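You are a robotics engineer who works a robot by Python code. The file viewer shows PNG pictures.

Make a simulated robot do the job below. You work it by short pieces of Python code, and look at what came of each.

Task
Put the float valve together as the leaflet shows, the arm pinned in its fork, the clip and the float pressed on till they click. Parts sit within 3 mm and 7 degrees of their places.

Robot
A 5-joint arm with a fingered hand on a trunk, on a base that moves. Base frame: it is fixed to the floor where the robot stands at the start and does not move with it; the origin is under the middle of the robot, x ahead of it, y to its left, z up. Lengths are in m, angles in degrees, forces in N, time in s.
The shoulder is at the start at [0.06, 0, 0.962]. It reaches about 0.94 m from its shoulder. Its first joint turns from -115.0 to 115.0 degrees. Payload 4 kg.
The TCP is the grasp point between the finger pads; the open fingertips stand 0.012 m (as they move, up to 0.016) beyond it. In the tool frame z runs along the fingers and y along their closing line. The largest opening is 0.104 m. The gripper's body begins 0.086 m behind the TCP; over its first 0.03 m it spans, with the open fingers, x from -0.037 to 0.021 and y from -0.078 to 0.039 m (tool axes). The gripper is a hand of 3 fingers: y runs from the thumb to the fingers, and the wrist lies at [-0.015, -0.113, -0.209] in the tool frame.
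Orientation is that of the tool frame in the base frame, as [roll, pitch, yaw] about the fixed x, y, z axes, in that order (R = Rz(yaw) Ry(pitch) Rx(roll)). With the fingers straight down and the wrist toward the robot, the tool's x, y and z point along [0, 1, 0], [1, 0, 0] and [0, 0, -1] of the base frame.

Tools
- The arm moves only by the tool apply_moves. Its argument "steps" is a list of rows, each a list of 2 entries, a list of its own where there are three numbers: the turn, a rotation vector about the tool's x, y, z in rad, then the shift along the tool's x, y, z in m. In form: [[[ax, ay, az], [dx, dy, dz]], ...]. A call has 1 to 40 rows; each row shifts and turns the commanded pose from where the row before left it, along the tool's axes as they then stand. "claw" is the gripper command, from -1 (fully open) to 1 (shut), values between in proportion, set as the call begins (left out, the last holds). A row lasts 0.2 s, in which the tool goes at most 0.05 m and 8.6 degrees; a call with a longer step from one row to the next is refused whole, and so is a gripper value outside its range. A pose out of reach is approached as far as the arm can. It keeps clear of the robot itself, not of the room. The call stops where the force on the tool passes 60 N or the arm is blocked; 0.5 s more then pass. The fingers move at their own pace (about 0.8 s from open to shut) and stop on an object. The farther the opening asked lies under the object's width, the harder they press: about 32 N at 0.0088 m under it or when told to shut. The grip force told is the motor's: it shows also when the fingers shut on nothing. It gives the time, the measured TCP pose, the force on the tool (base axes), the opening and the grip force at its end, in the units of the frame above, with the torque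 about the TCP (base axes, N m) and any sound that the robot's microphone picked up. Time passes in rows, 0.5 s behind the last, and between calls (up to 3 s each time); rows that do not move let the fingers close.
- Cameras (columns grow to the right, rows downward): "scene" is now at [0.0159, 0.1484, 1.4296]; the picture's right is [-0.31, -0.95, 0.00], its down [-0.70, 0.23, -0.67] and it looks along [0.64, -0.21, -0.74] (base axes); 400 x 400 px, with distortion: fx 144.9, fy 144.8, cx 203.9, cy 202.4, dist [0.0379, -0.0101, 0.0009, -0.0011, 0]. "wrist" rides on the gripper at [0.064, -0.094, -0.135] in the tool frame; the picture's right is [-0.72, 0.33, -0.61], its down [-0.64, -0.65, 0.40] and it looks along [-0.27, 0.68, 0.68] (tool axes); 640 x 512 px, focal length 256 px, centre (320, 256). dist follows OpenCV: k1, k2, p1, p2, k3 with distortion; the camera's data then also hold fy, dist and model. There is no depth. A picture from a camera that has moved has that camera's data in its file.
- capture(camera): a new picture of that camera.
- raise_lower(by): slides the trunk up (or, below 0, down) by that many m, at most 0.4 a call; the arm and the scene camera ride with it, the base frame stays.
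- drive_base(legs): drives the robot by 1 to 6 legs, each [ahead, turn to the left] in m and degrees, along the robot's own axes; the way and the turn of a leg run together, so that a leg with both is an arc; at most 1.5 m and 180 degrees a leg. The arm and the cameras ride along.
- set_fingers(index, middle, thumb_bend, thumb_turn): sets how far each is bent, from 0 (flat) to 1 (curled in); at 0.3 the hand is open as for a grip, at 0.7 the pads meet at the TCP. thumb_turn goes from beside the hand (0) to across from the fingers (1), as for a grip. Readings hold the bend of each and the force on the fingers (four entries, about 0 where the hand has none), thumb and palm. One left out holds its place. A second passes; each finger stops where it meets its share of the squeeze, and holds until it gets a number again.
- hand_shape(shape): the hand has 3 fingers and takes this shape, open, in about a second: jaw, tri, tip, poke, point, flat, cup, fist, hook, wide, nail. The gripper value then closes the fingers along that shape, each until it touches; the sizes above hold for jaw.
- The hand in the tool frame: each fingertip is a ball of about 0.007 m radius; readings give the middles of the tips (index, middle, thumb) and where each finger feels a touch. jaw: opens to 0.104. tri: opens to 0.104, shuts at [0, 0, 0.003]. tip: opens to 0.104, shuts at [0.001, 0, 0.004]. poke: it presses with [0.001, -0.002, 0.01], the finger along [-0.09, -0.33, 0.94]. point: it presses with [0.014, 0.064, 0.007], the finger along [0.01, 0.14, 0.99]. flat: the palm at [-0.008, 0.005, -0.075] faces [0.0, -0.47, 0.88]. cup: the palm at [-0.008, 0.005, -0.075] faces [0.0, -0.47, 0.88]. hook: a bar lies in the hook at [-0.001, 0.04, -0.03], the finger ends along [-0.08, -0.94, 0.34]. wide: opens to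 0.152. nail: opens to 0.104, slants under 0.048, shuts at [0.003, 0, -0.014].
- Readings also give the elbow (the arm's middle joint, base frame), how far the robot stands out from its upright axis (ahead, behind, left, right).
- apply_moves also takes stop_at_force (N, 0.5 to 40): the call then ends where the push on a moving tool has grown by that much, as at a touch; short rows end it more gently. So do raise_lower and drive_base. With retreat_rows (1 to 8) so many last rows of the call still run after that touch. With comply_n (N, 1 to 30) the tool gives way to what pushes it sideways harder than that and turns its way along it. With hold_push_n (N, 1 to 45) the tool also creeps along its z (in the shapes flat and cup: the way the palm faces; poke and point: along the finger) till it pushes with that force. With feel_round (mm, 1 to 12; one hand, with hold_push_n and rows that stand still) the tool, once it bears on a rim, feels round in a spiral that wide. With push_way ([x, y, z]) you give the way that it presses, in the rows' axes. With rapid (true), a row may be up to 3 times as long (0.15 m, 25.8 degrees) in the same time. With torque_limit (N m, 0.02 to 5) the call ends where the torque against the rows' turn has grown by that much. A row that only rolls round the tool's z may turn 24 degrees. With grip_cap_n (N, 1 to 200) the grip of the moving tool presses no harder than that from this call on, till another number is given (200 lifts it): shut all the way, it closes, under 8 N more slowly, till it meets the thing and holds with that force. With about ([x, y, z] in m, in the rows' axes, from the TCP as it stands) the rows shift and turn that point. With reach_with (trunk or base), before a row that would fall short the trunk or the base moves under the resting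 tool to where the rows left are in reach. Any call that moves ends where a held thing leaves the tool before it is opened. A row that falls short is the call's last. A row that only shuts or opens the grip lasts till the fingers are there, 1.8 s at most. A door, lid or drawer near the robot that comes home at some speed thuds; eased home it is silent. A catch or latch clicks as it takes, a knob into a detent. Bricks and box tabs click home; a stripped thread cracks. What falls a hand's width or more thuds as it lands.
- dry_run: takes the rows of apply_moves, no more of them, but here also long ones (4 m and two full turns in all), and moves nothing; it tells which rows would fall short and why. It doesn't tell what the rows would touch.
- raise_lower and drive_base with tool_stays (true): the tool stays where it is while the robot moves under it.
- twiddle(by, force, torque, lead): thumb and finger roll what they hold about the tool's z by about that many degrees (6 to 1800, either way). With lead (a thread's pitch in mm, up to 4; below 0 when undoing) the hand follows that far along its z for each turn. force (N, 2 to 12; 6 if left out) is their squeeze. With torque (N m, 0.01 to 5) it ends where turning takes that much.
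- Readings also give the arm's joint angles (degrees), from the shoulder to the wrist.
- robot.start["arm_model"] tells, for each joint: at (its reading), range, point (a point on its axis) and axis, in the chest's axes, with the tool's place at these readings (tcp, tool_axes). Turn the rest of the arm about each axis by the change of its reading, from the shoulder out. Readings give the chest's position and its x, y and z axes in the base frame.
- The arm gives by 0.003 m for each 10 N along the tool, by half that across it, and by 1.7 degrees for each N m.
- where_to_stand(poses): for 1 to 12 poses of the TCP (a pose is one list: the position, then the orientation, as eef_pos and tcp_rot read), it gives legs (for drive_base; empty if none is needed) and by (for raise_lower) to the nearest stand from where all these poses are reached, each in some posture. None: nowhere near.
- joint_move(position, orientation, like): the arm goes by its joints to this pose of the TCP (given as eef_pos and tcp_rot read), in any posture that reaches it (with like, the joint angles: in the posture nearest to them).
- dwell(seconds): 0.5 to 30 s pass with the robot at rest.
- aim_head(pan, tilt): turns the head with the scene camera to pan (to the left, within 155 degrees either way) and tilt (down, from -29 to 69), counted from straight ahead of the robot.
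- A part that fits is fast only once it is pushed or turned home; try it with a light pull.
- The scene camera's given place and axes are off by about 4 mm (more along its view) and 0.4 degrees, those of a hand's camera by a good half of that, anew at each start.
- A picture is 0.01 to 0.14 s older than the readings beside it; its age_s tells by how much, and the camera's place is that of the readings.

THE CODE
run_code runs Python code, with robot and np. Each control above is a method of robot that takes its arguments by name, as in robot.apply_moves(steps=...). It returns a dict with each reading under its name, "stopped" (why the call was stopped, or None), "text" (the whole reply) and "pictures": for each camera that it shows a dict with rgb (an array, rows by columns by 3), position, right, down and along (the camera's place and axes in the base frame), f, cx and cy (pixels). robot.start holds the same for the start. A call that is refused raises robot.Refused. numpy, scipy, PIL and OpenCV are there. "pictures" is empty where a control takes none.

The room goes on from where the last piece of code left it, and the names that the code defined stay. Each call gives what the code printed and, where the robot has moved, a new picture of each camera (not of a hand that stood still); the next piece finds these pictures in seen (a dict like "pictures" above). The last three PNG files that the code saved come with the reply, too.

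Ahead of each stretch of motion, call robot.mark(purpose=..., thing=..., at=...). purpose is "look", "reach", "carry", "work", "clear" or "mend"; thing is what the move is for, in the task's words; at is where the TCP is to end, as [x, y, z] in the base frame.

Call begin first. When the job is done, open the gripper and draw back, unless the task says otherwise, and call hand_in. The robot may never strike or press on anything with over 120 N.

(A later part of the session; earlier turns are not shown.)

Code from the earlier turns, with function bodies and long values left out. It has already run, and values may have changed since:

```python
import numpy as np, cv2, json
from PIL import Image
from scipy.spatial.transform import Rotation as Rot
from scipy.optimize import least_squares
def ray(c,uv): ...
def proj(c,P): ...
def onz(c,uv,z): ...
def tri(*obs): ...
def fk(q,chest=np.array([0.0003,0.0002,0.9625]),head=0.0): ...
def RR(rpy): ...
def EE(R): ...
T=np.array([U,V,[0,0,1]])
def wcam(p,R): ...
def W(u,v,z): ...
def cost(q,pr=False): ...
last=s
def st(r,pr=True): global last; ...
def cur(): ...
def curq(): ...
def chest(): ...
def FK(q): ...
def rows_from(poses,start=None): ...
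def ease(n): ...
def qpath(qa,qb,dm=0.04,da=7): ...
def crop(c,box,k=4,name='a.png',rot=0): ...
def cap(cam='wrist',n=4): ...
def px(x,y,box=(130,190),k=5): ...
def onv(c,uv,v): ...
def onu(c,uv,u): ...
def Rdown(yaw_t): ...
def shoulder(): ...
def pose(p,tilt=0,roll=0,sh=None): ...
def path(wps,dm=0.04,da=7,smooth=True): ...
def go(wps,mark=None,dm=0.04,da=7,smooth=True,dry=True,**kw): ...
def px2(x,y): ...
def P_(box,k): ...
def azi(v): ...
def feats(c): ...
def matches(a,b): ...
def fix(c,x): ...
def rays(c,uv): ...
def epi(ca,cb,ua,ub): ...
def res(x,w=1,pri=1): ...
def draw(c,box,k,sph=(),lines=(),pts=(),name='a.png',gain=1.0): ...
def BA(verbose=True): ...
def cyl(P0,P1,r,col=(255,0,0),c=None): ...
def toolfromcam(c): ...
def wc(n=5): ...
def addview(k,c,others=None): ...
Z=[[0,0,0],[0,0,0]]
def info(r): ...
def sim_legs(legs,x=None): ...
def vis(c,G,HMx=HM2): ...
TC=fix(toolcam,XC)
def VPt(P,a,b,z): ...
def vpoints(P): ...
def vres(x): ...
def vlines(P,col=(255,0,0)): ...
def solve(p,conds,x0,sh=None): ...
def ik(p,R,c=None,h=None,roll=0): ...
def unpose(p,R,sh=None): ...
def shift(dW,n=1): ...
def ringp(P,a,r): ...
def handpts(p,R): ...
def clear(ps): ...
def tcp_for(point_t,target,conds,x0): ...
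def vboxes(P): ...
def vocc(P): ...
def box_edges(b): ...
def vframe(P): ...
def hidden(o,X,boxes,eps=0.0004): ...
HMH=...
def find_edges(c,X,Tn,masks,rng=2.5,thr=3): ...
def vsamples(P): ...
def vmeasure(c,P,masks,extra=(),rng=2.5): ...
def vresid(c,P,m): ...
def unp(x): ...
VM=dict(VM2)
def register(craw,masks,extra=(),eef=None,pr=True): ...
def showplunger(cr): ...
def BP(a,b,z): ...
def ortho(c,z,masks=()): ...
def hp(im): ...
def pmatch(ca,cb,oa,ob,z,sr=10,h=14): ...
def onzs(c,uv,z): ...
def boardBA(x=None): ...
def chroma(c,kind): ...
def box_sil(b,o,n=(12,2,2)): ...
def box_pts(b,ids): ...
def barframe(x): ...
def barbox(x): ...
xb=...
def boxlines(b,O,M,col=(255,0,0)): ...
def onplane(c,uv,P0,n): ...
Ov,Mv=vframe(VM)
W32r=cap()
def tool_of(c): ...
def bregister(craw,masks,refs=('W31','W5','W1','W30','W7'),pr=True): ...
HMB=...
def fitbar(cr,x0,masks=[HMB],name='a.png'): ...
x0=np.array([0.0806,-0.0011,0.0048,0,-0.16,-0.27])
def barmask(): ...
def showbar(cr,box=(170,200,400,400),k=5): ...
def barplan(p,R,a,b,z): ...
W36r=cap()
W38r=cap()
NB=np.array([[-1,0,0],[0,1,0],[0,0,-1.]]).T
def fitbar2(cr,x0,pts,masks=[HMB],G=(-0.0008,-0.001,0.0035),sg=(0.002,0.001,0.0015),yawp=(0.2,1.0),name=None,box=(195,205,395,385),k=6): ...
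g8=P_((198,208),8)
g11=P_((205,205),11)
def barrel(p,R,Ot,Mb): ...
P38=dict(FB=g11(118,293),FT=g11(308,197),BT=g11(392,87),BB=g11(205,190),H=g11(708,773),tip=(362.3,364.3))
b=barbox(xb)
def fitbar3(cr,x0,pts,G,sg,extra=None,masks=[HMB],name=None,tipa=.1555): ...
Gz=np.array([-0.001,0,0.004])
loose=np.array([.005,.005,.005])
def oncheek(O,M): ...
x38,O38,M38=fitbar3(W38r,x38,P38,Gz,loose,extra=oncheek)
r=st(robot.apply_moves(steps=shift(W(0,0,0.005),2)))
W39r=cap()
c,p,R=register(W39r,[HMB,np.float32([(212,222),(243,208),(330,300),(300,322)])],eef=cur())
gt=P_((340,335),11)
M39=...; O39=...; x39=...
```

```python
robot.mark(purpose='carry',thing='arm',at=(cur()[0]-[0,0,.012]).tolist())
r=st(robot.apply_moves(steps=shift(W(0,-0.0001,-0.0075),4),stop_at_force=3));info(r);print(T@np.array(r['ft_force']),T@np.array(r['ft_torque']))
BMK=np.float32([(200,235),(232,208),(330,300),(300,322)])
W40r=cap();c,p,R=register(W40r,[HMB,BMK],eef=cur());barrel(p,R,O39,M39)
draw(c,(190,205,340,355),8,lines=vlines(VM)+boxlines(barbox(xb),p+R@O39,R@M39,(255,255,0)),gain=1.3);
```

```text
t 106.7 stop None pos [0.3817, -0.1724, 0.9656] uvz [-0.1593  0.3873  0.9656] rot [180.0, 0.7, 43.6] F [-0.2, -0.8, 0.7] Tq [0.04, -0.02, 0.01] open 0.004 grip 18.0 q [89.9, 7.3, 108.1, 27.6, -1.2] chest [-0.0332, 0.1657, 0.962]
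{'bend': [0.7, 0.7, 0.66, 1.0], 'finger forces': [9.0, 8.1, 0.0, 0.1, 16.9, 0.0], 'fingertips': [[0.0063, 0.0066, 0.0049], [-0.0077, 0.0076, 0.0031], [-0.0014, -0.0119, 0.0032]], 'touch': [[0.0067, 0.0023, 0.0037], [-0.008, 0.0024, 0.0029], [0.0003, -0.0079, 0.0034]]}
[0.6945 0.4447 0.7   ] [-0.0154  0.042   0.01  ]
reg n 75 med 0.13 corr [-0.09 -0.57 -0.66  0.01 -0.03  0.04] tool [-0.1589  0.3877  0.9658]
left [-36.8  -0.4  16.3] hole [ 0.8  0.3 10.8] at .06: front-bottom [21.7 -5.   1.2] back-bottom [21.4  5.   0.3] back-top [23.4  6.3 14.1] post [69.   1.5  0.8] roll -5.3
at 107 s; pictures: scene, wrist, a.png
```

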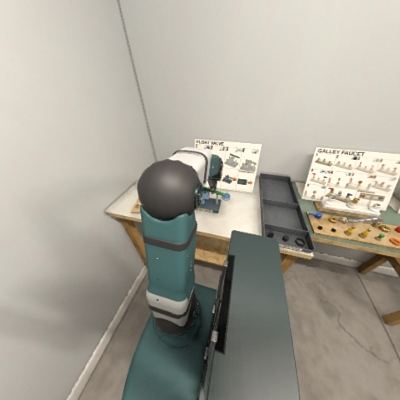

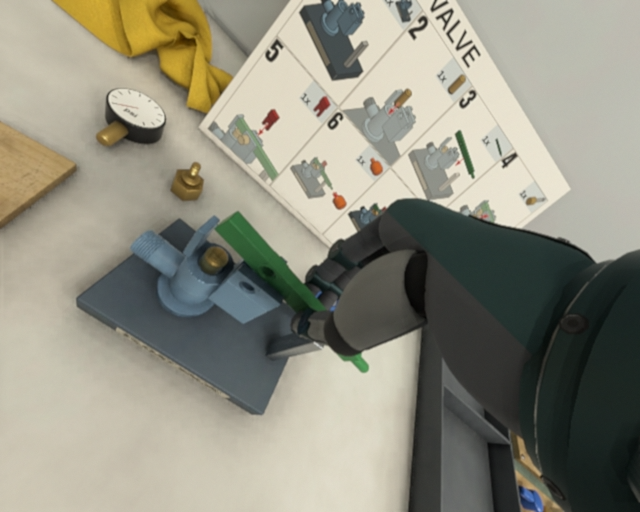

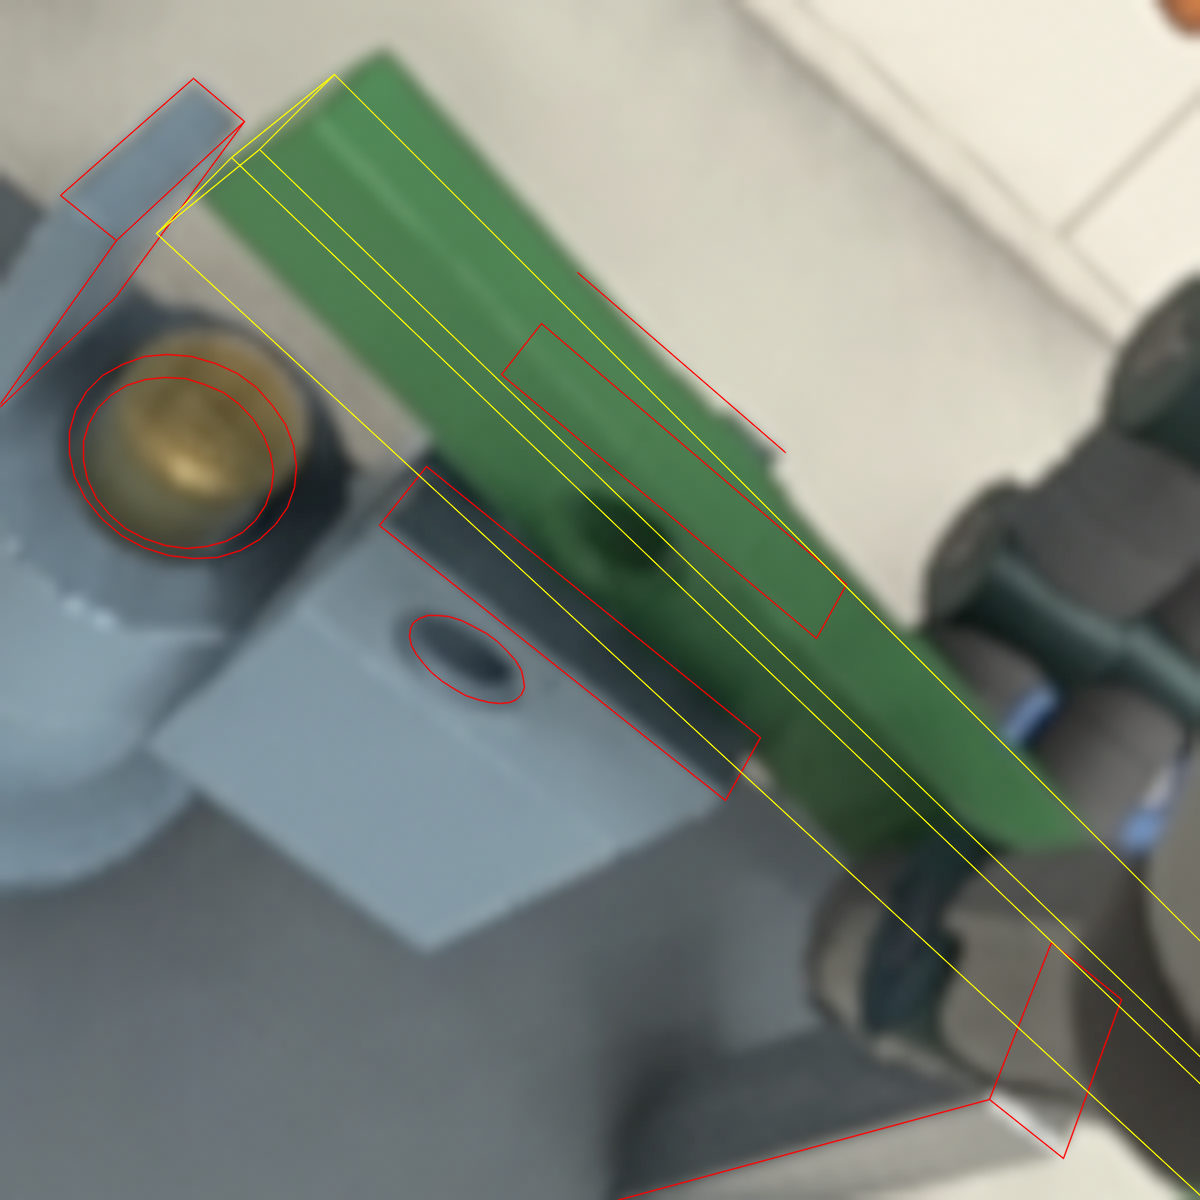

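```python
crop(W40r,(205,205,305,315),11,'a.png');crop(W40r,(340,335,395,385),11,'b.png')
```

```text
at 107 s; pictures: a.png, b.png
```

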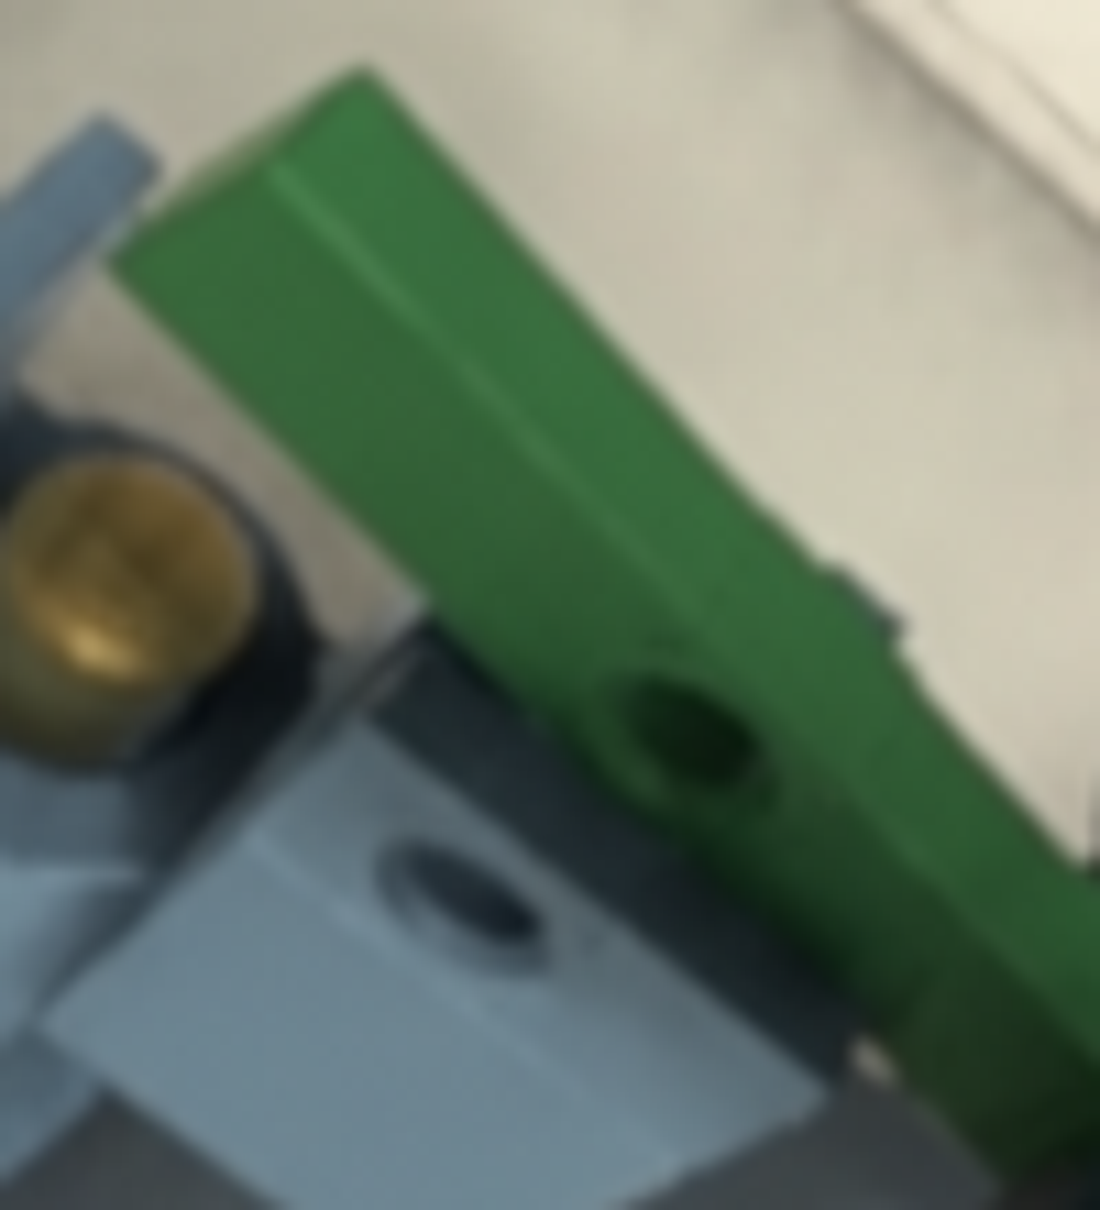

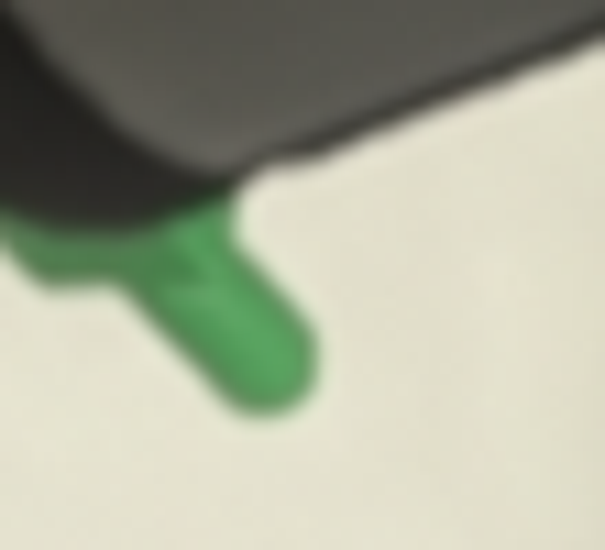

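```python
x40,O40,M40=fitbar3(W40r,x39,dict(FB=g11(105,262),FT=g11(272,170),BT=g11(365,62),H=g11(688,745),tip=gt(263,363)),Gz,loose,masks=[HMB,np.float32([(243,263),(284,297),(280,308),(236,270)])]);barrel(p,R,O40,M40)
def hubrel(p,R,Ot,Mb):
    O=p+R@Ot;M=R@Mb;f=lambda a,b=0,z=0:((Mv.T@(O+M@[a,b,z]-Ov)-[0,0,VM['zh']])*1e3).round(1)
    print('hub bottom front',f(.038,-.005,-.008),'back',f(.038,.005,-.008),'| at .026 front',f(.026,-.005,-.007),'back',f(.026,.005,-.007),'| post bottom',f(.107,0,-.007))
hubrel(p,R,O40,M40)
```

```text
bar: grip point [-1.9076 -0.5636  2.9541] roll,pitch,yaw [ 4.2088 12.9399 -0.2607] sd [1.4208 0.3577 0.2844] cost 5.8
left [-35.6   0.1  22.2] hole [ 1.5  0.4 14.2] at .06: front-bottom [21.7 -4.9  3.1] back-bottom [21.4  5.1  2.4] back-top [24.3  6.2 16. ] post [68.9  1.1 -0.4] roll -4.2
hub bottom front [-0.  -5.2  6.8] back [-0.3  4.8  6. ] | at .026 front [-11.6  -5.2  10.3] back [-11.8   4.8   9.5] | post bottom [67.5  0.5 -7.2]
at 107 s; pictures: none, as the robot has not moved
```

```python
def about(dyaw,piv_t,dW=(0,0,0),dtilt=0.0):
    """row that yaws the tool by dyaw about a tool-frame point, staying on the five-joint manifold"""
    p0,R0=cur();t0,r0,_=unpose(p0,R0);p0,R0=pose(p0,t0,r0);P=p0+R0@piv_t+np.array(dW);a0=azi(R0[:,1]);e0=R0[2,1]
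    p1,x=tcp_for(piv_t,P,lambda Q:[np.radians(azi(Q[:,1])-a0-dyaw),Q[2,1]-e0-np.radians(dtilt)],[t0,r0])
    return rows_from([pose(p1,*x)],(p0,R0))
piv=O40+M40[:,0]*0.06
robot.mark(purpose='mend',thing='arm',at=(cur()[0]+[0,0,.003]).tolist())
rw=shift(W(0,0,0.0035),1)+about(-1.5,piv,W(0,0.0001,0))+[Z];print(rw)
r=st(robot.apply_moves(steps=rw))
robot.mark(purpose='carry',thing='arm',at=(cur()[0]-[0,0,.008]).tolist())
r=st(robot.apply_moves(steps=shift(W(0,0,-0.008),4),stop_at_force=3));info(r);print(T@np.array(r['ft_force']),T@np.array(r['ft_torque']))
W41r=cap();c,p,R=register(W41r,[HMB,BMK],eef=cur())
crop(W41r,(205,205,305,315),11,'a.png');crop(W41r,(340,335,395,385),11,'b.png')
```

```text
[[[0, 0, 0], [-4.275950292336509e-05, 4.2804301769727715e-19, -0.003499738793811582]], [[5.311548593505185e-05, 0.018215519471640497, 0.02618024745623853], [2.3551859597939184e-05, -0.00038570599798956183, 0.0003378990001376059]], [[0, 0, 0], [0, 0, 0]]]
t 107.4 stop None pos [0.3799, -0.1729, 0.9679] uvz [-0.1577  0.3865  0.9679] rot [179.8, -0.3, 42.0] F [-0.1, -0.3, 0.0] Tq [0.02, -0.02, 0.01] open 0.004 grip 18.7 q [90.2, 6.9, 108.3, 27.6, 0.5] chest [-0.0332, 0.1657, 0.9619]
t 108.7 stop stopped in row 4: the force on the tool changed by as much as was asked; the commanded pose now lies on the row's line, as far along as the tool got pos [0.3807, -0.1724, 0.964] uvz [-0.1586  0.3866  0.964 ] rot [179.8, -0.3, 42.2] F [-0.9, 0.0, -0.4] Tq [-0.01, -0.02, 0.02] open 0.0051 grip 18.3 q [90.2, 7.2, 108.6, 27.0, 0.5] chest [-0.0331, 0.1657, 0.9619]
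{'bend': [0.7, 0.7, 0.66, 1.0], 'finger forces': [8.1, 8.6, 0.0, 0.0, 16.9, 0.0], 'fingertips': [[0.0094, 0.0066, 0.0028], [-0.0077, 0.0076, 0.0031], [0.0003, -0.0135, 0.0022]], 'touch': [[0.009, 0.0017, 0.0025], [-0.0074, 0.0019, 0.0031], [-0.0002, -0.0075, 0.0035]]}
[ 0.6546 -0.6176 -0.4   ] [0.021  0.0077 0.02  ]
reg n 78 med 0.12 corr [ 0.67  0.65  0.24 -0.01  0.02 -0.01] tool [-0.1576  0.3875  0.9643]
at 109 s; pictures: scene, wrist, a.png, b.png
```

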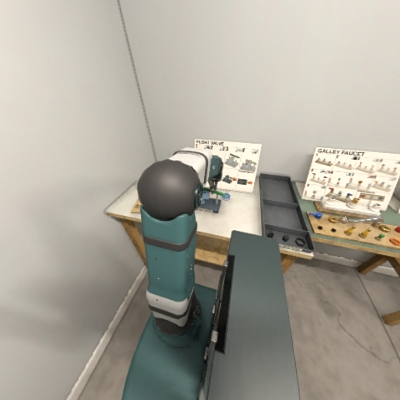

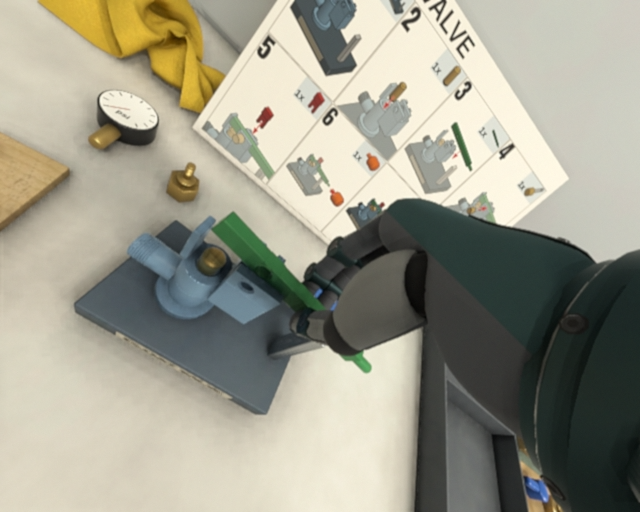

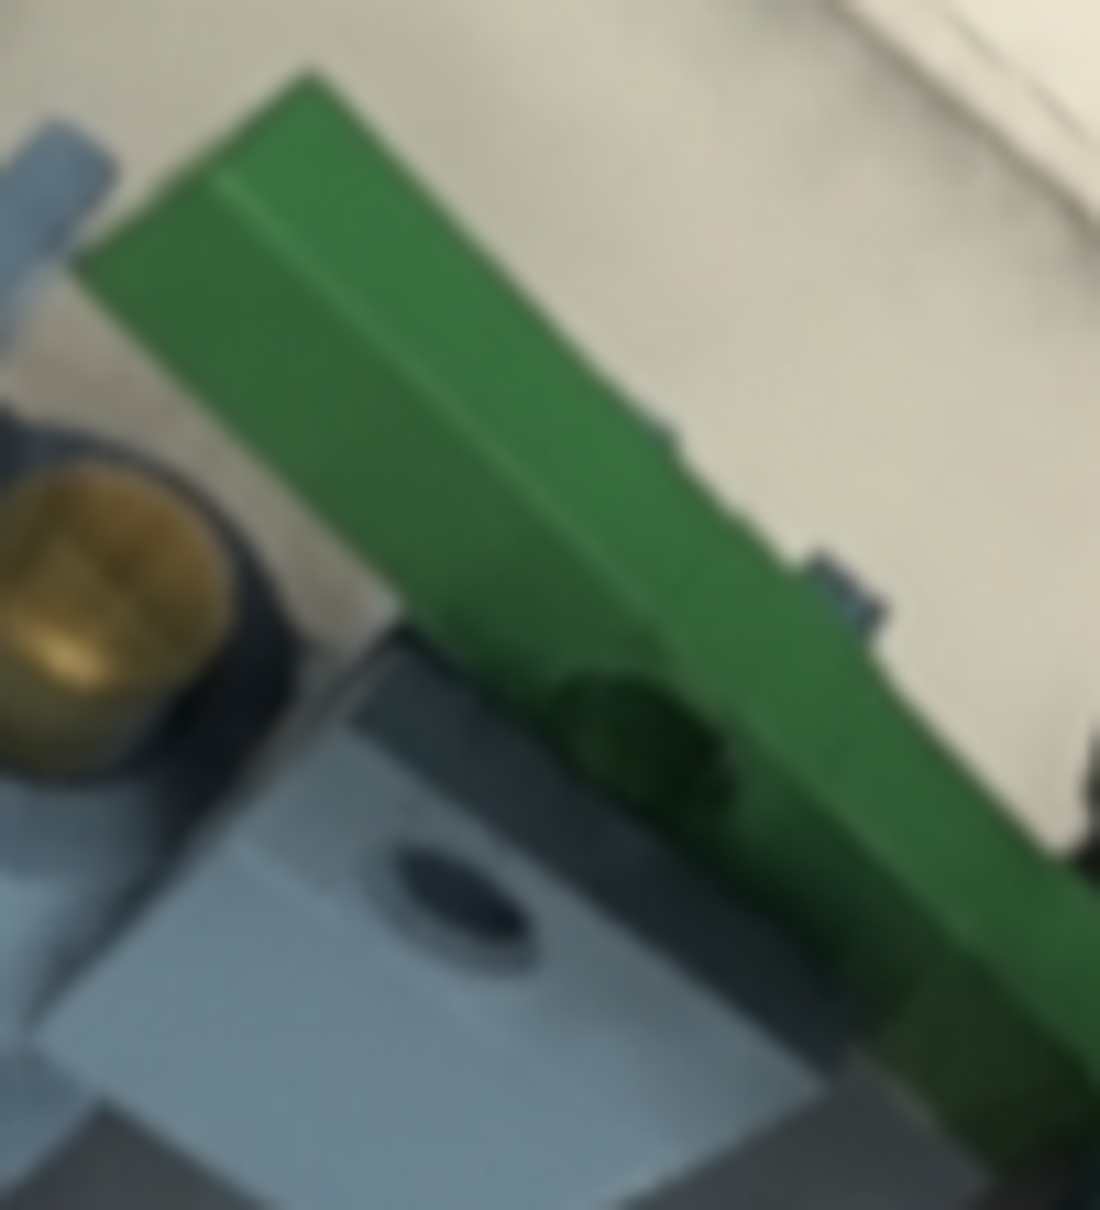

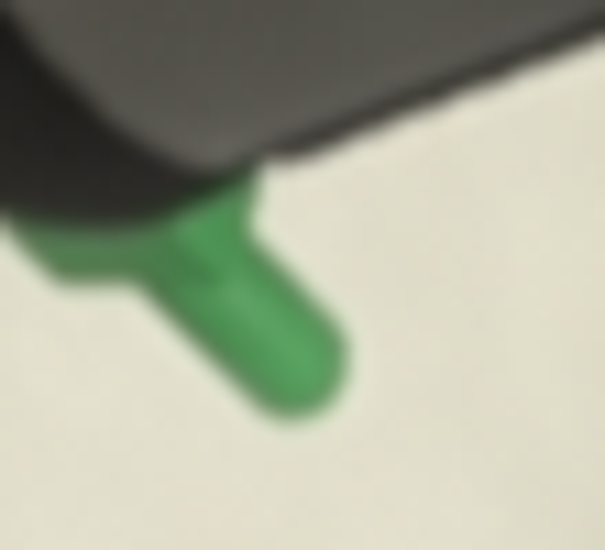

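```python
x41,O41,M41=fitbar3(W41r,x40,dict(FB=g11(68,265),FT=g11(213,172),BT=g11(312,65),H=g11(640,748),tip=gt(292,365)),Gz,loose,masks=[HMB,np.float32([(241,262),(286,297),(280,308),(236,270)])]);barrel(p,R,O41,M41);hubrel(p,R,O41,M41)
print([((Mv.T@(p+R@np.array(f)-Ov)-[0,0,VM['zh']])*1e3).round(1) for f in last['fingertips']])
```

```text
bar: grip point [-0.8509 -1.0261  2.6052] roll,pitch,yaw [ 0.4432 10.5581  0.2119] sd [1.3948 0.3793 0.2879] cost 10.5
left [-35.9   2.2  19. ] hole [ 1.4  1.2 11.9] at .06: front-bottom [21.6 -4.3  1. ] back-bottom [21.8  5.7  0.9] back-top [24.4  5.7 14.7] post [69.2 -0.5 -1. ] roll -0.3
hub bottom front [-0.2 -3.8  4.1] back [0.  6.2 4. ] | at .026 front [-11.8  -3.5   7.3] back [-11.6   6.5   7.3] | post bottom [67.8 -0.5 -7.9]
[array([33.5,  8. ,  3.7]), array([50.7,  8.7,  3.4]), array([ 42.2, -12.3,   4.3])]
at 109 s; pictures: none, as the robot has not moved
```

```python
piv=O41+M41[:,0]*0.07
rw=[[a,(np.array(b)+cur()[1].T@[0,0,0.0012]).tolist()] for a,b in about(0.9,piv,W(0,-0.0002,0))]+[Z]+shift(W(0,0,-0.007),4)
r=st(robot.apply_moves(steps=rw,stop_at_force=4));info(r);print(T@np.array(r['ft_force']),T@np.array(r['ft_torque']))
W42r=cap();c,p,R=register(W42r,[HMB,BMK],eef=cur())
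crop(W42r,(205,205,305,315),11,'a.png');crop(W42r,(340,335,395,385),11,'b.png')
```

```text
t 110.3 stop None pos [0.3803, -0.1737, 0.96] uvz [-0.1574  0.3873  0.96  ] rot [179.9, 0.4, 43.1] F [1.1, -0.3, 2.3] Tq [-0.04, 0.04, 0.04] open 0.0045 grip 18.1 q [90.2, 7.5, 108.9, 26.5, -0.8] chest [-0.0332, 0.1658, 0.962]
{'bend': [0.7, 0.7, 0.66, 1.0], 'finger forces': [7.4, 8.6, 0.0, 0.0, 16.0, 0.0], 'fingertips': [[0.0087, 0.0073, 0.004], [-0.0096, 0.0071, 0.0031], [-0.0001, -0.0123, 0.0038]], 'touch': [[0.009, 0.0024, 0.0036], [-0.01, 0.0021, 0.0034], [-0.0006, -0.0068, 0.003]]}
[-0.5942  0.9731  2.3   ] [ 0.0016 -0.0565  0.04  ]
reg n 74 med 0.13 corr [-0.21 -0.5   0.14 -0.01 -0.04 -0.04] tool [-0.1571  0.3872  0.9601]
at 110 s; pictures: scene, wrist, a.png, b.png
```

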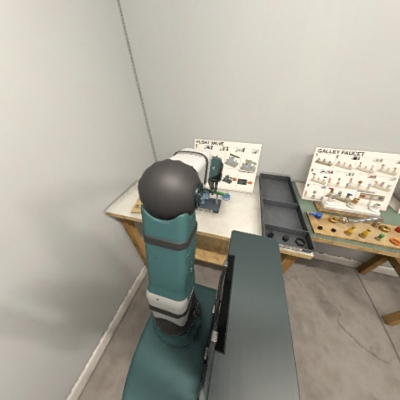

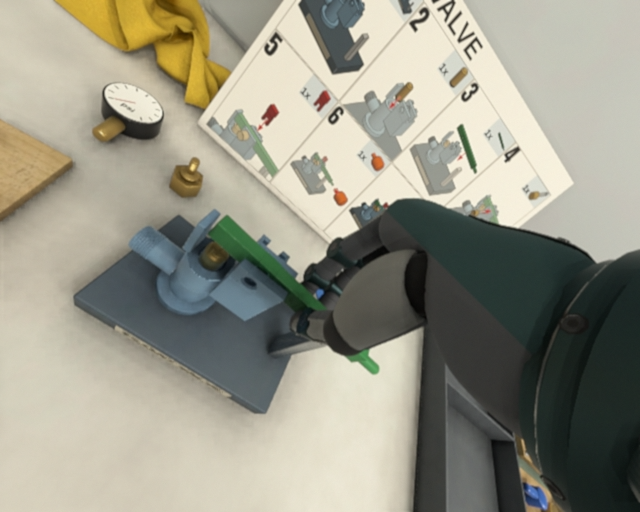

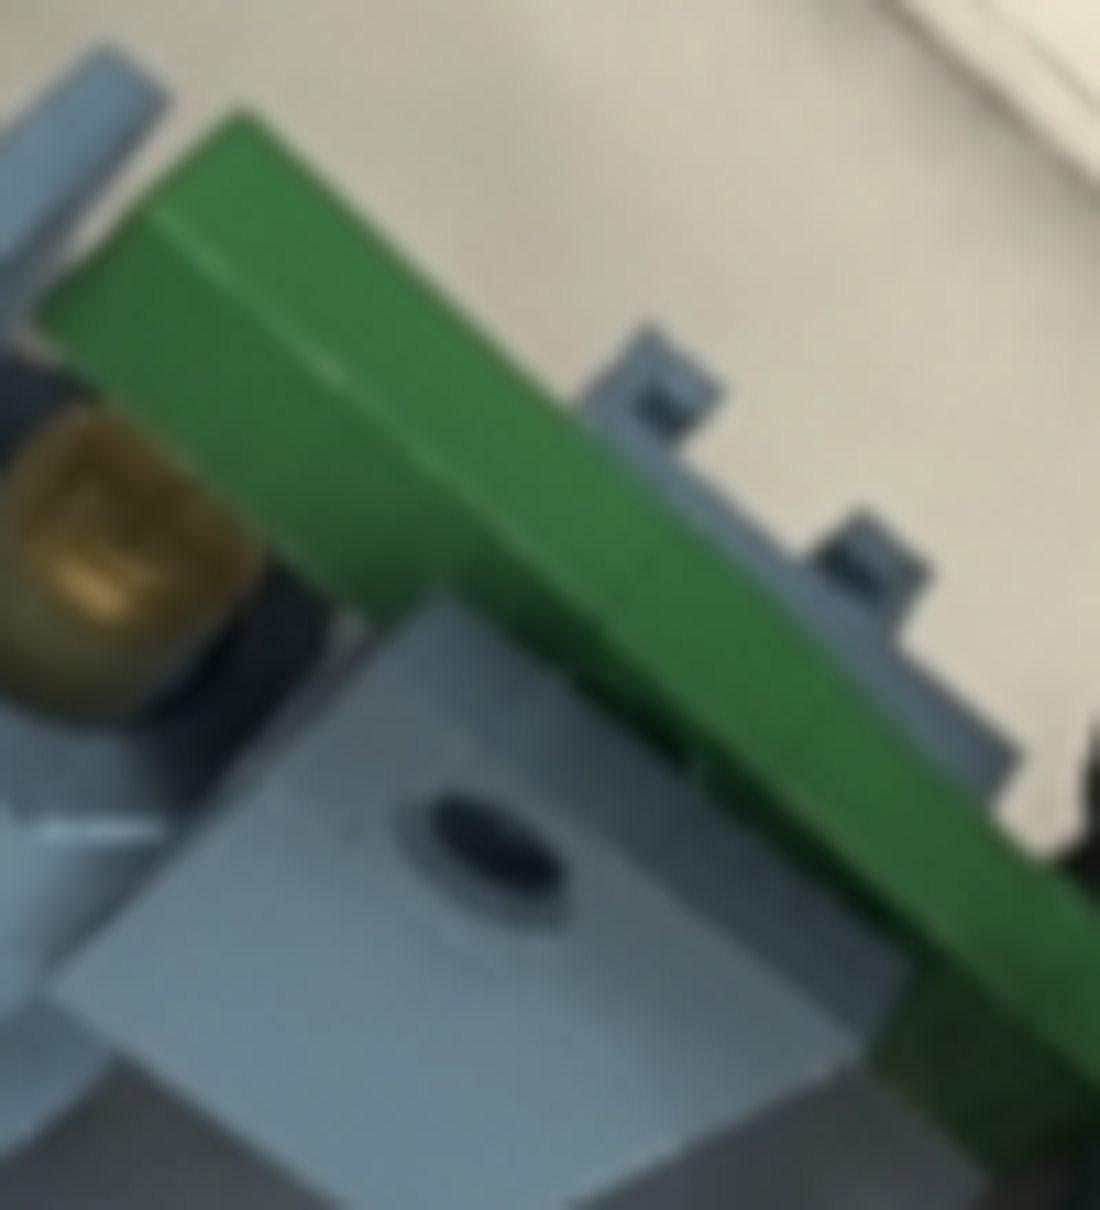

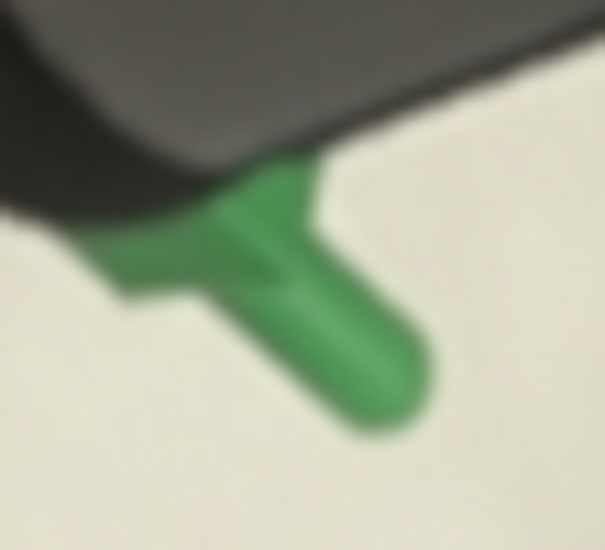

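```python
FM=np.float32([(236,255),(292,290),(284,308),(232,268)])
x42,O42,M42=fitbar3(W42r,x41,dict(FB=g11(30,320),FT=g11(148,208),BT=g11(243,103),tip=gt(378,380)),Gz,loose,masks=[HMB,FM]);barrel(p,R,O42,M42);hubrel(p,R,O42,M42)
print([((Mv.T@(p+R@np.array(f)-Ov)-[0,0,VM['zh']])*1e3).round(1) for f in last['fingertips']])
```

```text
bar: grip point [-0.8176 -0.3329  3.1728] roll,pitch,yaw [3.1804 3.9974 1.6252] sd [1.6472 0.7344 0.5215] cost 7.3
left [-36.7   3.2   4.1] hole [1.2 2.  1.8] at .06: front-bottom [22.6 -4.1 -6.3] back-bottom [22.9  5.9 -6.8] back-top [23.8  6.6  7.2] post [70.1 -0.2 -2.4] roll -3.1
hub bottom front [ 0.6 -3.4 -5.9] back [ 0.9  6.5 -6.5] | at .026 front [-11.3  -3.   -4.2] back [-11.    7.   -4.7] | post bottom [69.6 -0.6 -9.4]
[array([34.7,  8.3, -1.7]), array([53. ,  8. , -0.7]), array([ 43.4, -11.4,  -1.5])]
at 110 s; pictures: none, as the robot has not moved
```

```python
robot.mark(purpose='carry',thing='arm',at=(cur()[0]-[0,0,.003]).tolist())
r=st(robot.apply_moves(steps=shift(W(-0.001,0,-0.0045),4),stop_at_force=5));info(r);print(T@np.array(r['ft_force']),T@np.array(r['ft_torque']))
W43r=cap();c,p,R=register(W43r,[HMB,BMK],eef=cur())
crop(W43r,(200,205,300,315),11,'a.png');crop(W43r,(340,335,395,385),11,'b.png')
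```

```text
t 111.3 stop None pos [0.3811, -0.1743, 0.9571] uvz [-0.1576  0.3883  0.9571] rot [179.8, 0.5, 43.2] F [-0.1, 0.5, 5.8] Tq [-0.03, 0.1, -0.01] open 0.0048 grip 18.1 q [90.2, 7.7, 109.1, 26.1, -0.9] chest [-0.0331, 0.1662, 0.963]
{'bend': [0.7, 0.71, 0.66, 1.0], 'finger forces': [7.6, 9.3, 0.1, 0.0, 17.2, 0.0], 'fingertips': [[0.0087, 0.0073, 0.004], [-0.01, 0.0063, 0.003], [-0.0001, -0.0123, 0.0038]], 'touch': [[0.01, 0.0021, 0.0043], [-0.0103, 0.0019, 0.0037], [0.0, -0.0077, 0.0027]]}
[-0.2704 -0.4323  5.8   ] [-0.0468 -0.0933 -0.01  ]
reg n 73 med 0.11 corr [ 0.4  -0.35  0.18 -0.01 -0.01 -0.  ] tool [-0.1571  0.3874  0.9576]
at 111 s; pictures: scene, wrist, a.png, b.png
```

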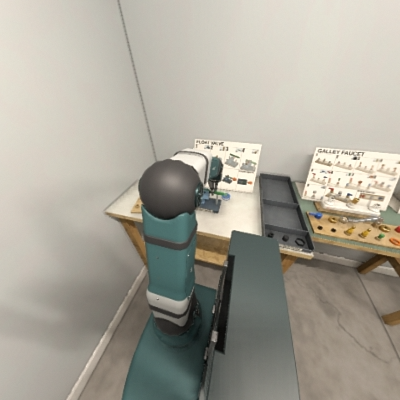

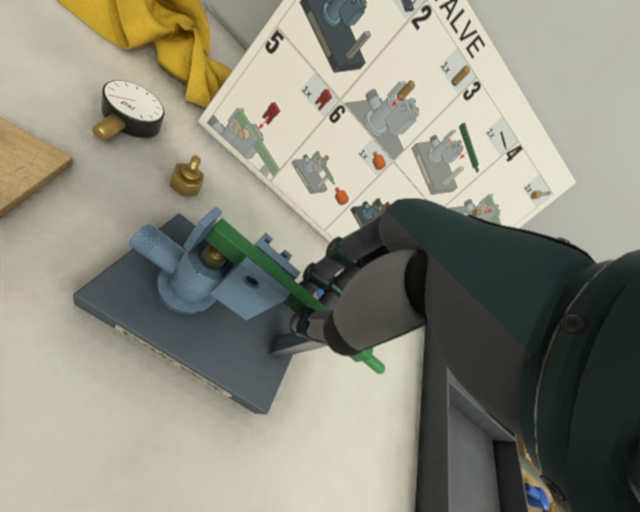

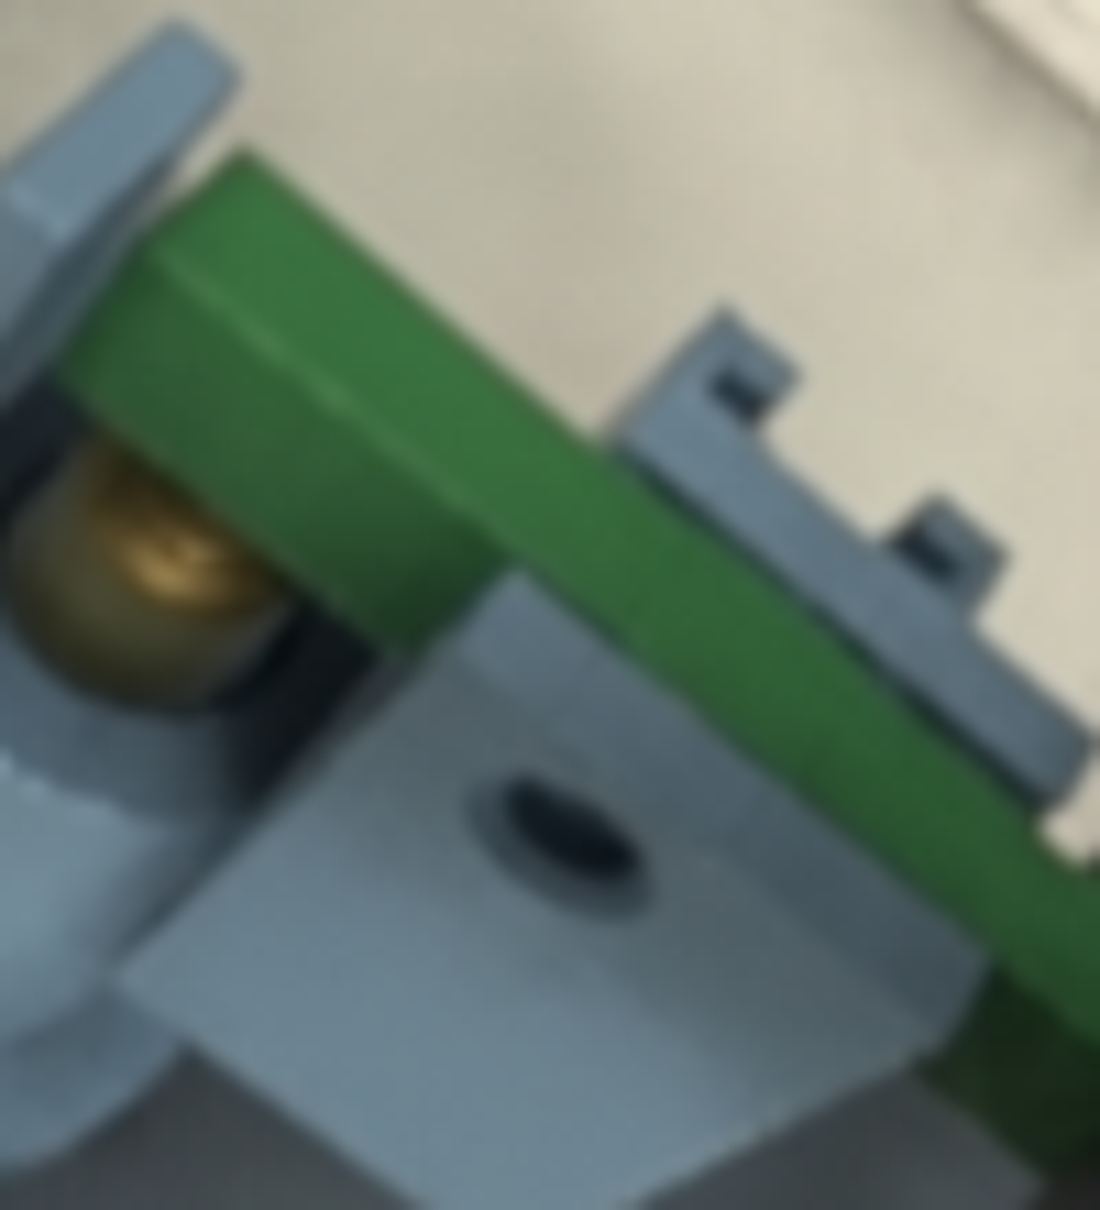

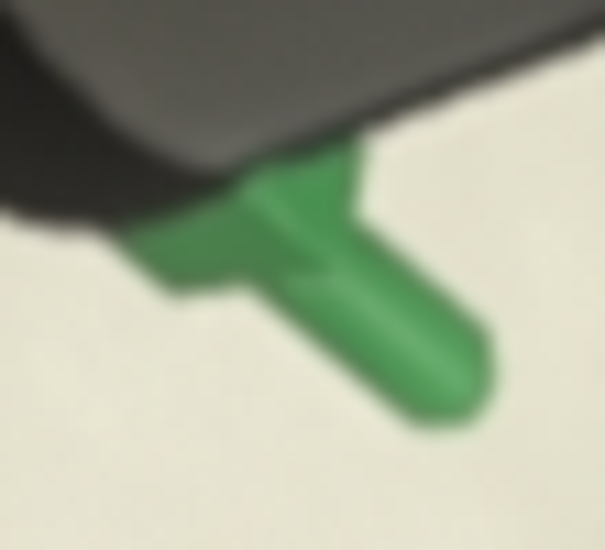

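```python
h11=P_((200,205),11)
def inslot(O,M):
    f=lambda a:(Mv.T@(p+R@(O+M[:,0]*a)-Ov))[1];return [f(.026)/0.0004,f(.06)/0.0004]
FM=np.float32([(234,253),(293,288),(284,308),(230,268)]);FM2=np.float32([(252,240),(300,275),(296,285),(250,248)])
x43,O43,M43=fitbar3(W43r,x42,dict(FB=h11(57,372),FT=h11(143,245),BT=h11(245,143),tip=gt(440,375)),Gz,loose,extra=inslot,masks=[HMB,FM,FM2]);barrel(p,R,O43,M43);hubrel(p,R,O43,M43)
t=np.linspace(0,2*np.pi,30)
draw(c,(200,205,300,315),11,lines=vlines(VM)+boxlines(barbox(xb),p+R@O43,R@M43,(255,255,0)),gain=1.3);
# hole's distance from the short end, from the pictures of the held arm
for O_,M_,uv in [(O39,M39,g11(640,765)),(O40,M40,g11(688,745)),(O38,M38,g11(708,773)),(O41,M41,g11(640,748))]: print(M_.T@(onplane(TC,uv,O_-M_[:,1]*.005,M_[:,1])-O_))
```

```text
bar: grip point [-0.7897 -1.5359  1.3975] roll,pitch,yaw [1.4965 1.064  0.8021] sd [1.4117 0.2954 0.2127] cost 11.5
left [-36.9   0.9  -0.9] hole [ 1.1  0.3 -1.2] at .06: front-bottom [23.  -5.3 -8.3] back-bottom [23.1  4.7 -8.5] back-top [23.3  5.1  5.5] post [70.1 -0.9 -1.9] roll -1.4
hub bottom front [ 0.9 -4.9 -9.1] back [ 1.1  5.1 -9.3] | at .026 front [-11.   -4.7  -8. ] back [-10.9   5.3  -8.2] | post bottom [70.  -1.1 -8.8]
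[ 0.0382 -0.005  -0.0006]
[ 0.0381 -0.005   0.0003]
[ 0.0381 -0.005  -0.0003]
[ 0.0383 -0.005  -0.0009]
at 111 s; pictures: a.png
```

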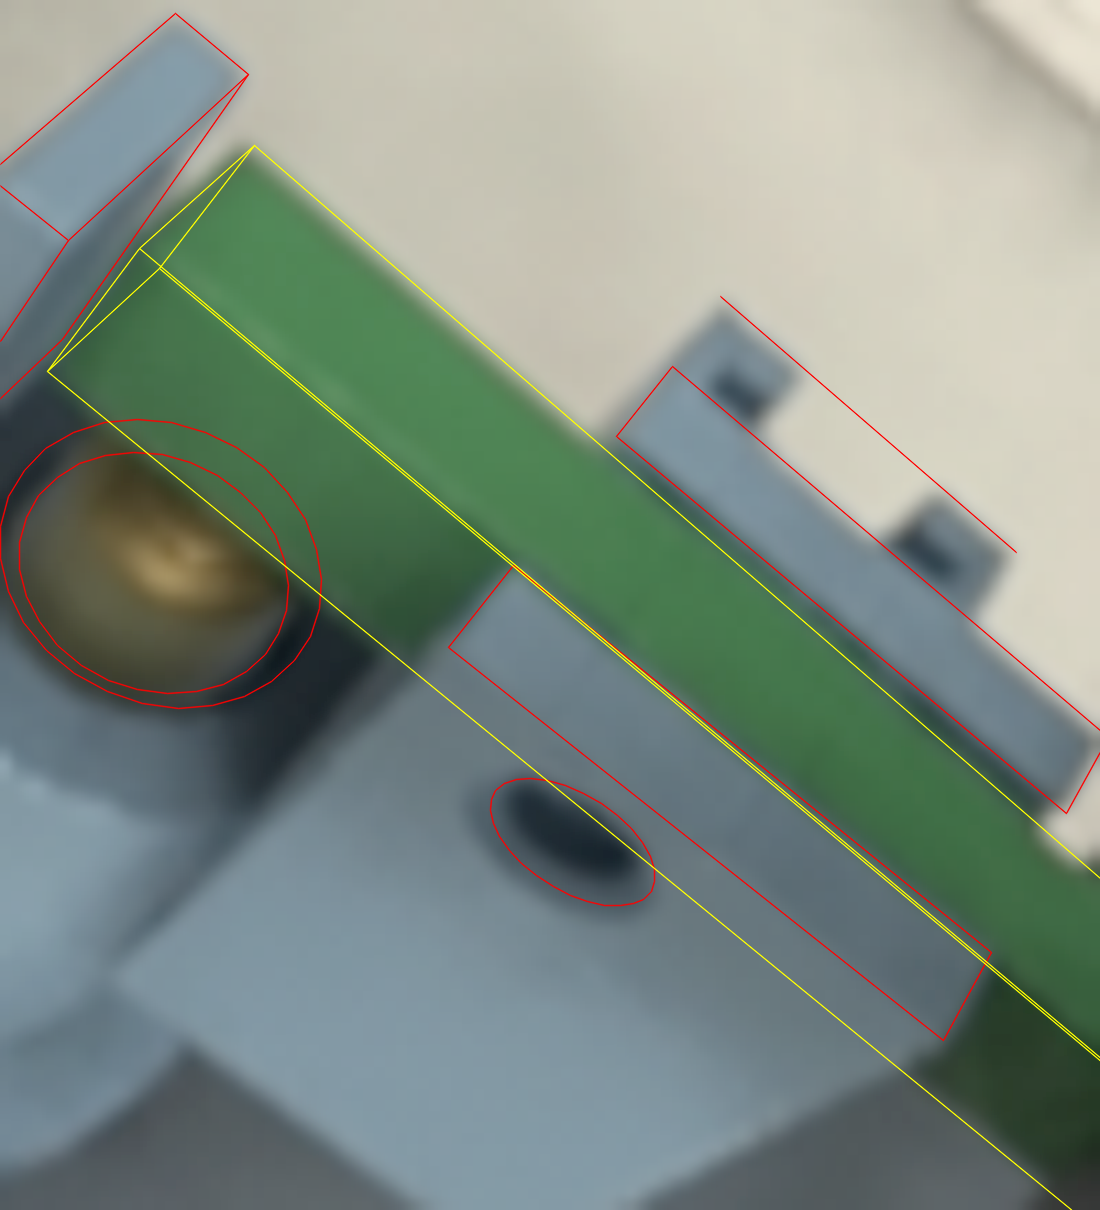

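```python
r=st(robot.apply_moves(steps=shift(W(-0.0004,0,0.0014),1)+shift(W(-0.0014,0,0),2),stop_at_force=8));info(r);print(T@np.array(r['ft_force']),T@np.array(r['ft_torque']))
W44r=cap();c,p,R=register(W44r,[HMB,BMK],eef=cur());barrel(p,R,O43,M43)
draw(c,(200,205,300,315),11,lines=vlines(VM)+boxlines(barbox(xb),p+R@O43,R@M43,(255,255,0)),gain=1.3);
```

```text
t 112.1 stop None pos [0.381, -0.1739, 0.9575] uvz [-0.1578  0.3879  0.9575] rot [179.8, 0.5, 43.2] F [-1.3, -0.3, 4.3] Tq [-0.09, 0.12, 0.0] open 0.0048 grip 18.2 q [90.1, 7.6, 109.2, 26.2, -0.8] chest [-0.0331, 0.166, 0.9629]
{'bend': [0.7, 0.7, 0.66, 1.0], 'finger forces': [8.4, 8.3, 0.1, 0.0, 17.1, 0.0], 'fingertips': [[0.0087, 0.0073, 0.004], [-0.0107, 0.0075, 0.0027], [-0.0001, -0.0123, 0.0038]], 'touch': [[0.0092, 0.002, 0.0041], [-0.0102, 0.0024, 0.0031], [-0.0002, -0.0078, 0.0028]]}
[ 1.1515 -0.6739  4.3   ] [-0.0169 -0.149   0.    ]
reg n 71 med 0.12 corr [ 0.29 -0.28  0.19 -0.02 -0.    0.  ] tool [-0.1574  0.387   0.9579]
left [-37.1   0.5  -0.5] hole [ 0.9 -0.1 -0.9] at .06: front-bottom [22.7 -5.6 -8. ] back-bottom [22.9  4.4 -8.3] back-top [23.   4.7  5.7] post [69.9 -1.3 -1.6] roll -1.5
at 112 s; pictures: scene, wrist, a.png
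```

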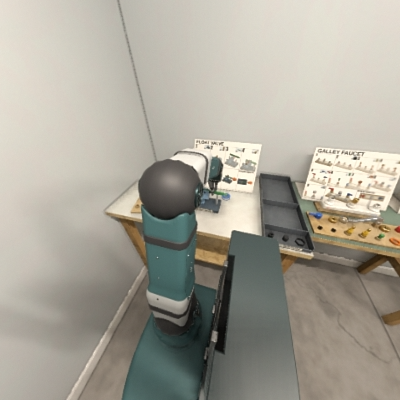

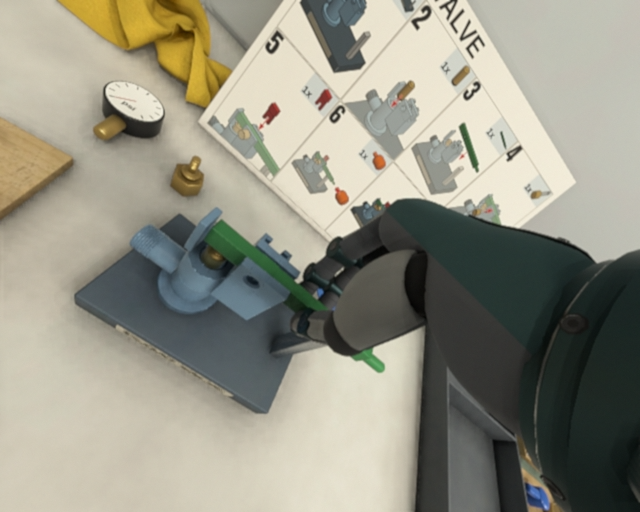

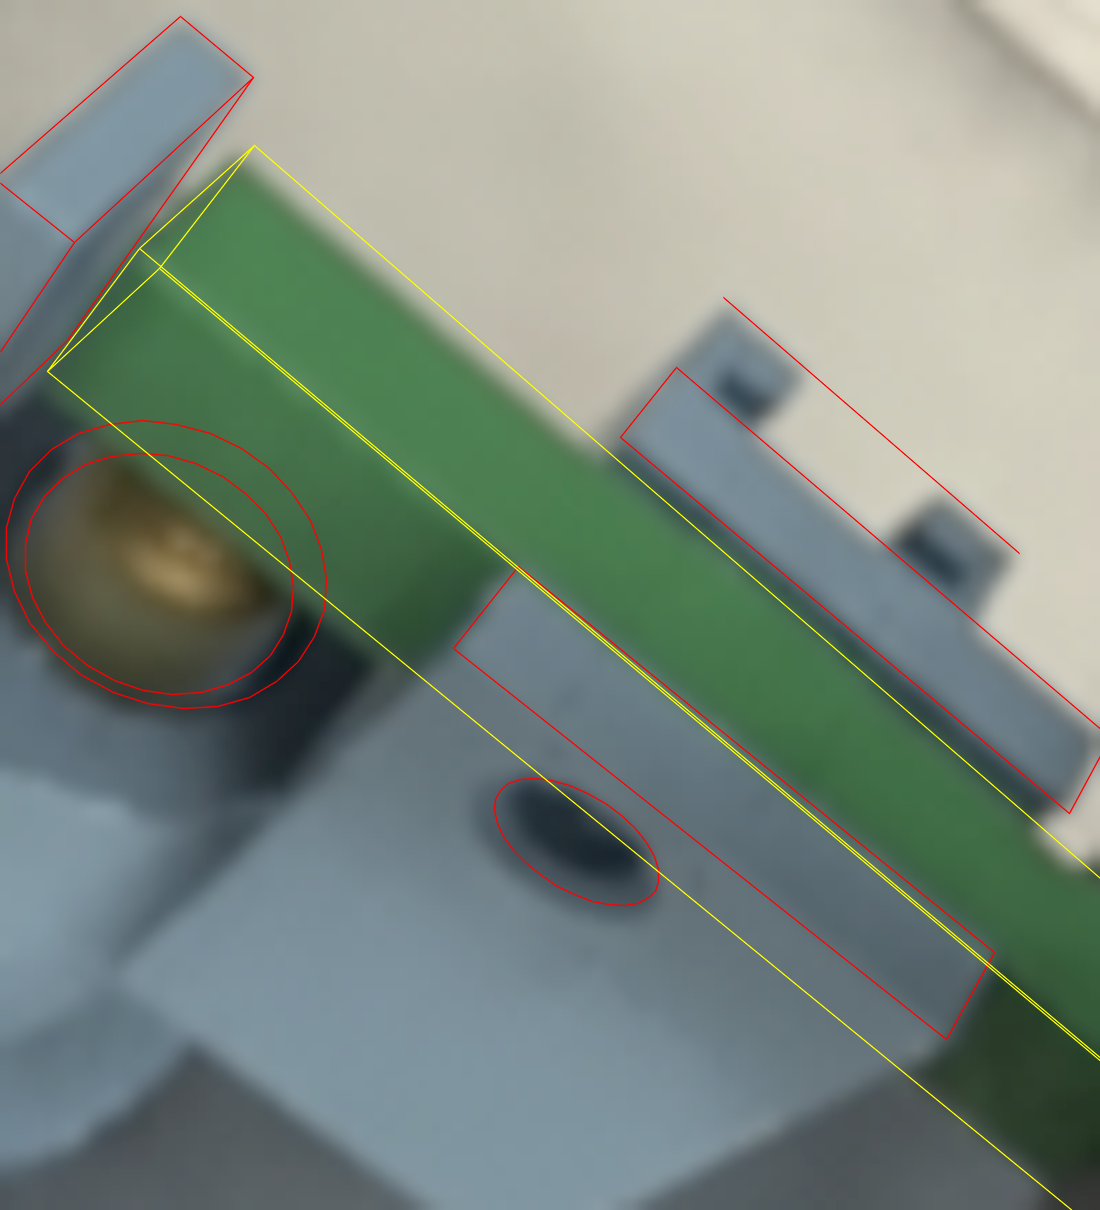

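```python
r=st(robot.apply_moves(steps=shift(W(-0.0002,0,0.002),1)+shift(W(-0.0007,0,0),1)+[Z],stop_at_force=10));info(r);print(T@np.array(r['ft_force']),T@np.array(r['ft_torque']))
W45r=cap();c,p,R=register(W45r,[HMB,BMK],eef=cur());barrel(p,R,O43,M43)
draw(c,(200,205,300,315),11,lines=vlines(VM)+boxlines(barbox(xb),p+R@O43,R@M43,(255,255,0)),gain=1.3);
```

```text
t 112.9 stop None pos [0.3811, -0.1726, 0.9603] uvz [-0.1588  0.3871  0.9603] rot [179.8, 0.4, 43.2] F [-1.8, -0.1, 2.1] Tq [-0.04, 0.01, -0.02] open 0.0047 grip 18.1 q [90.0, 7.6, 108.9, 26.5, -0.7] chest [-0.0331, 0.1659, 0.9629]
{'bend': [0.7, 0.7, 0.66, 1.0], 'finger forces': [8.6, 7.7, 0.1, 0.1, 16.8, 0.0], 'fingertips': [[0.0087, 0.0073, 0.004], [-0.0107, 0.0075, 0.0027], [-0.0001, -0.0123, 0.0038]], 'touch': [[0.0091, 0.0018, 0.0044], [-0.0098, 0.0019, 0.0022], [-0.0002, -0.0071, 0.0028]]}
[ 1.3779 -1.1625  2.1   ] [ 0.0222 -0.0347 -0.02  ]
reg n 69 med 0.12 corr [-0.18 -0.3   0.99 -0.01  0.11 -0.05] tool [-0.1588  0.3875  0.9596]
left [-38.6   1.    1.4] hole [-0.6  0.4  0.9] at .06: front-bottom [21.3 -5.1 -6.2] back-bottom [21.4  4.9 -6.5] back-top [21.6  5.2  7.5] post [68.4 -0.7  0.1] roll -1.5
at 113 s; pictures: scene, wrist, a.png
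```

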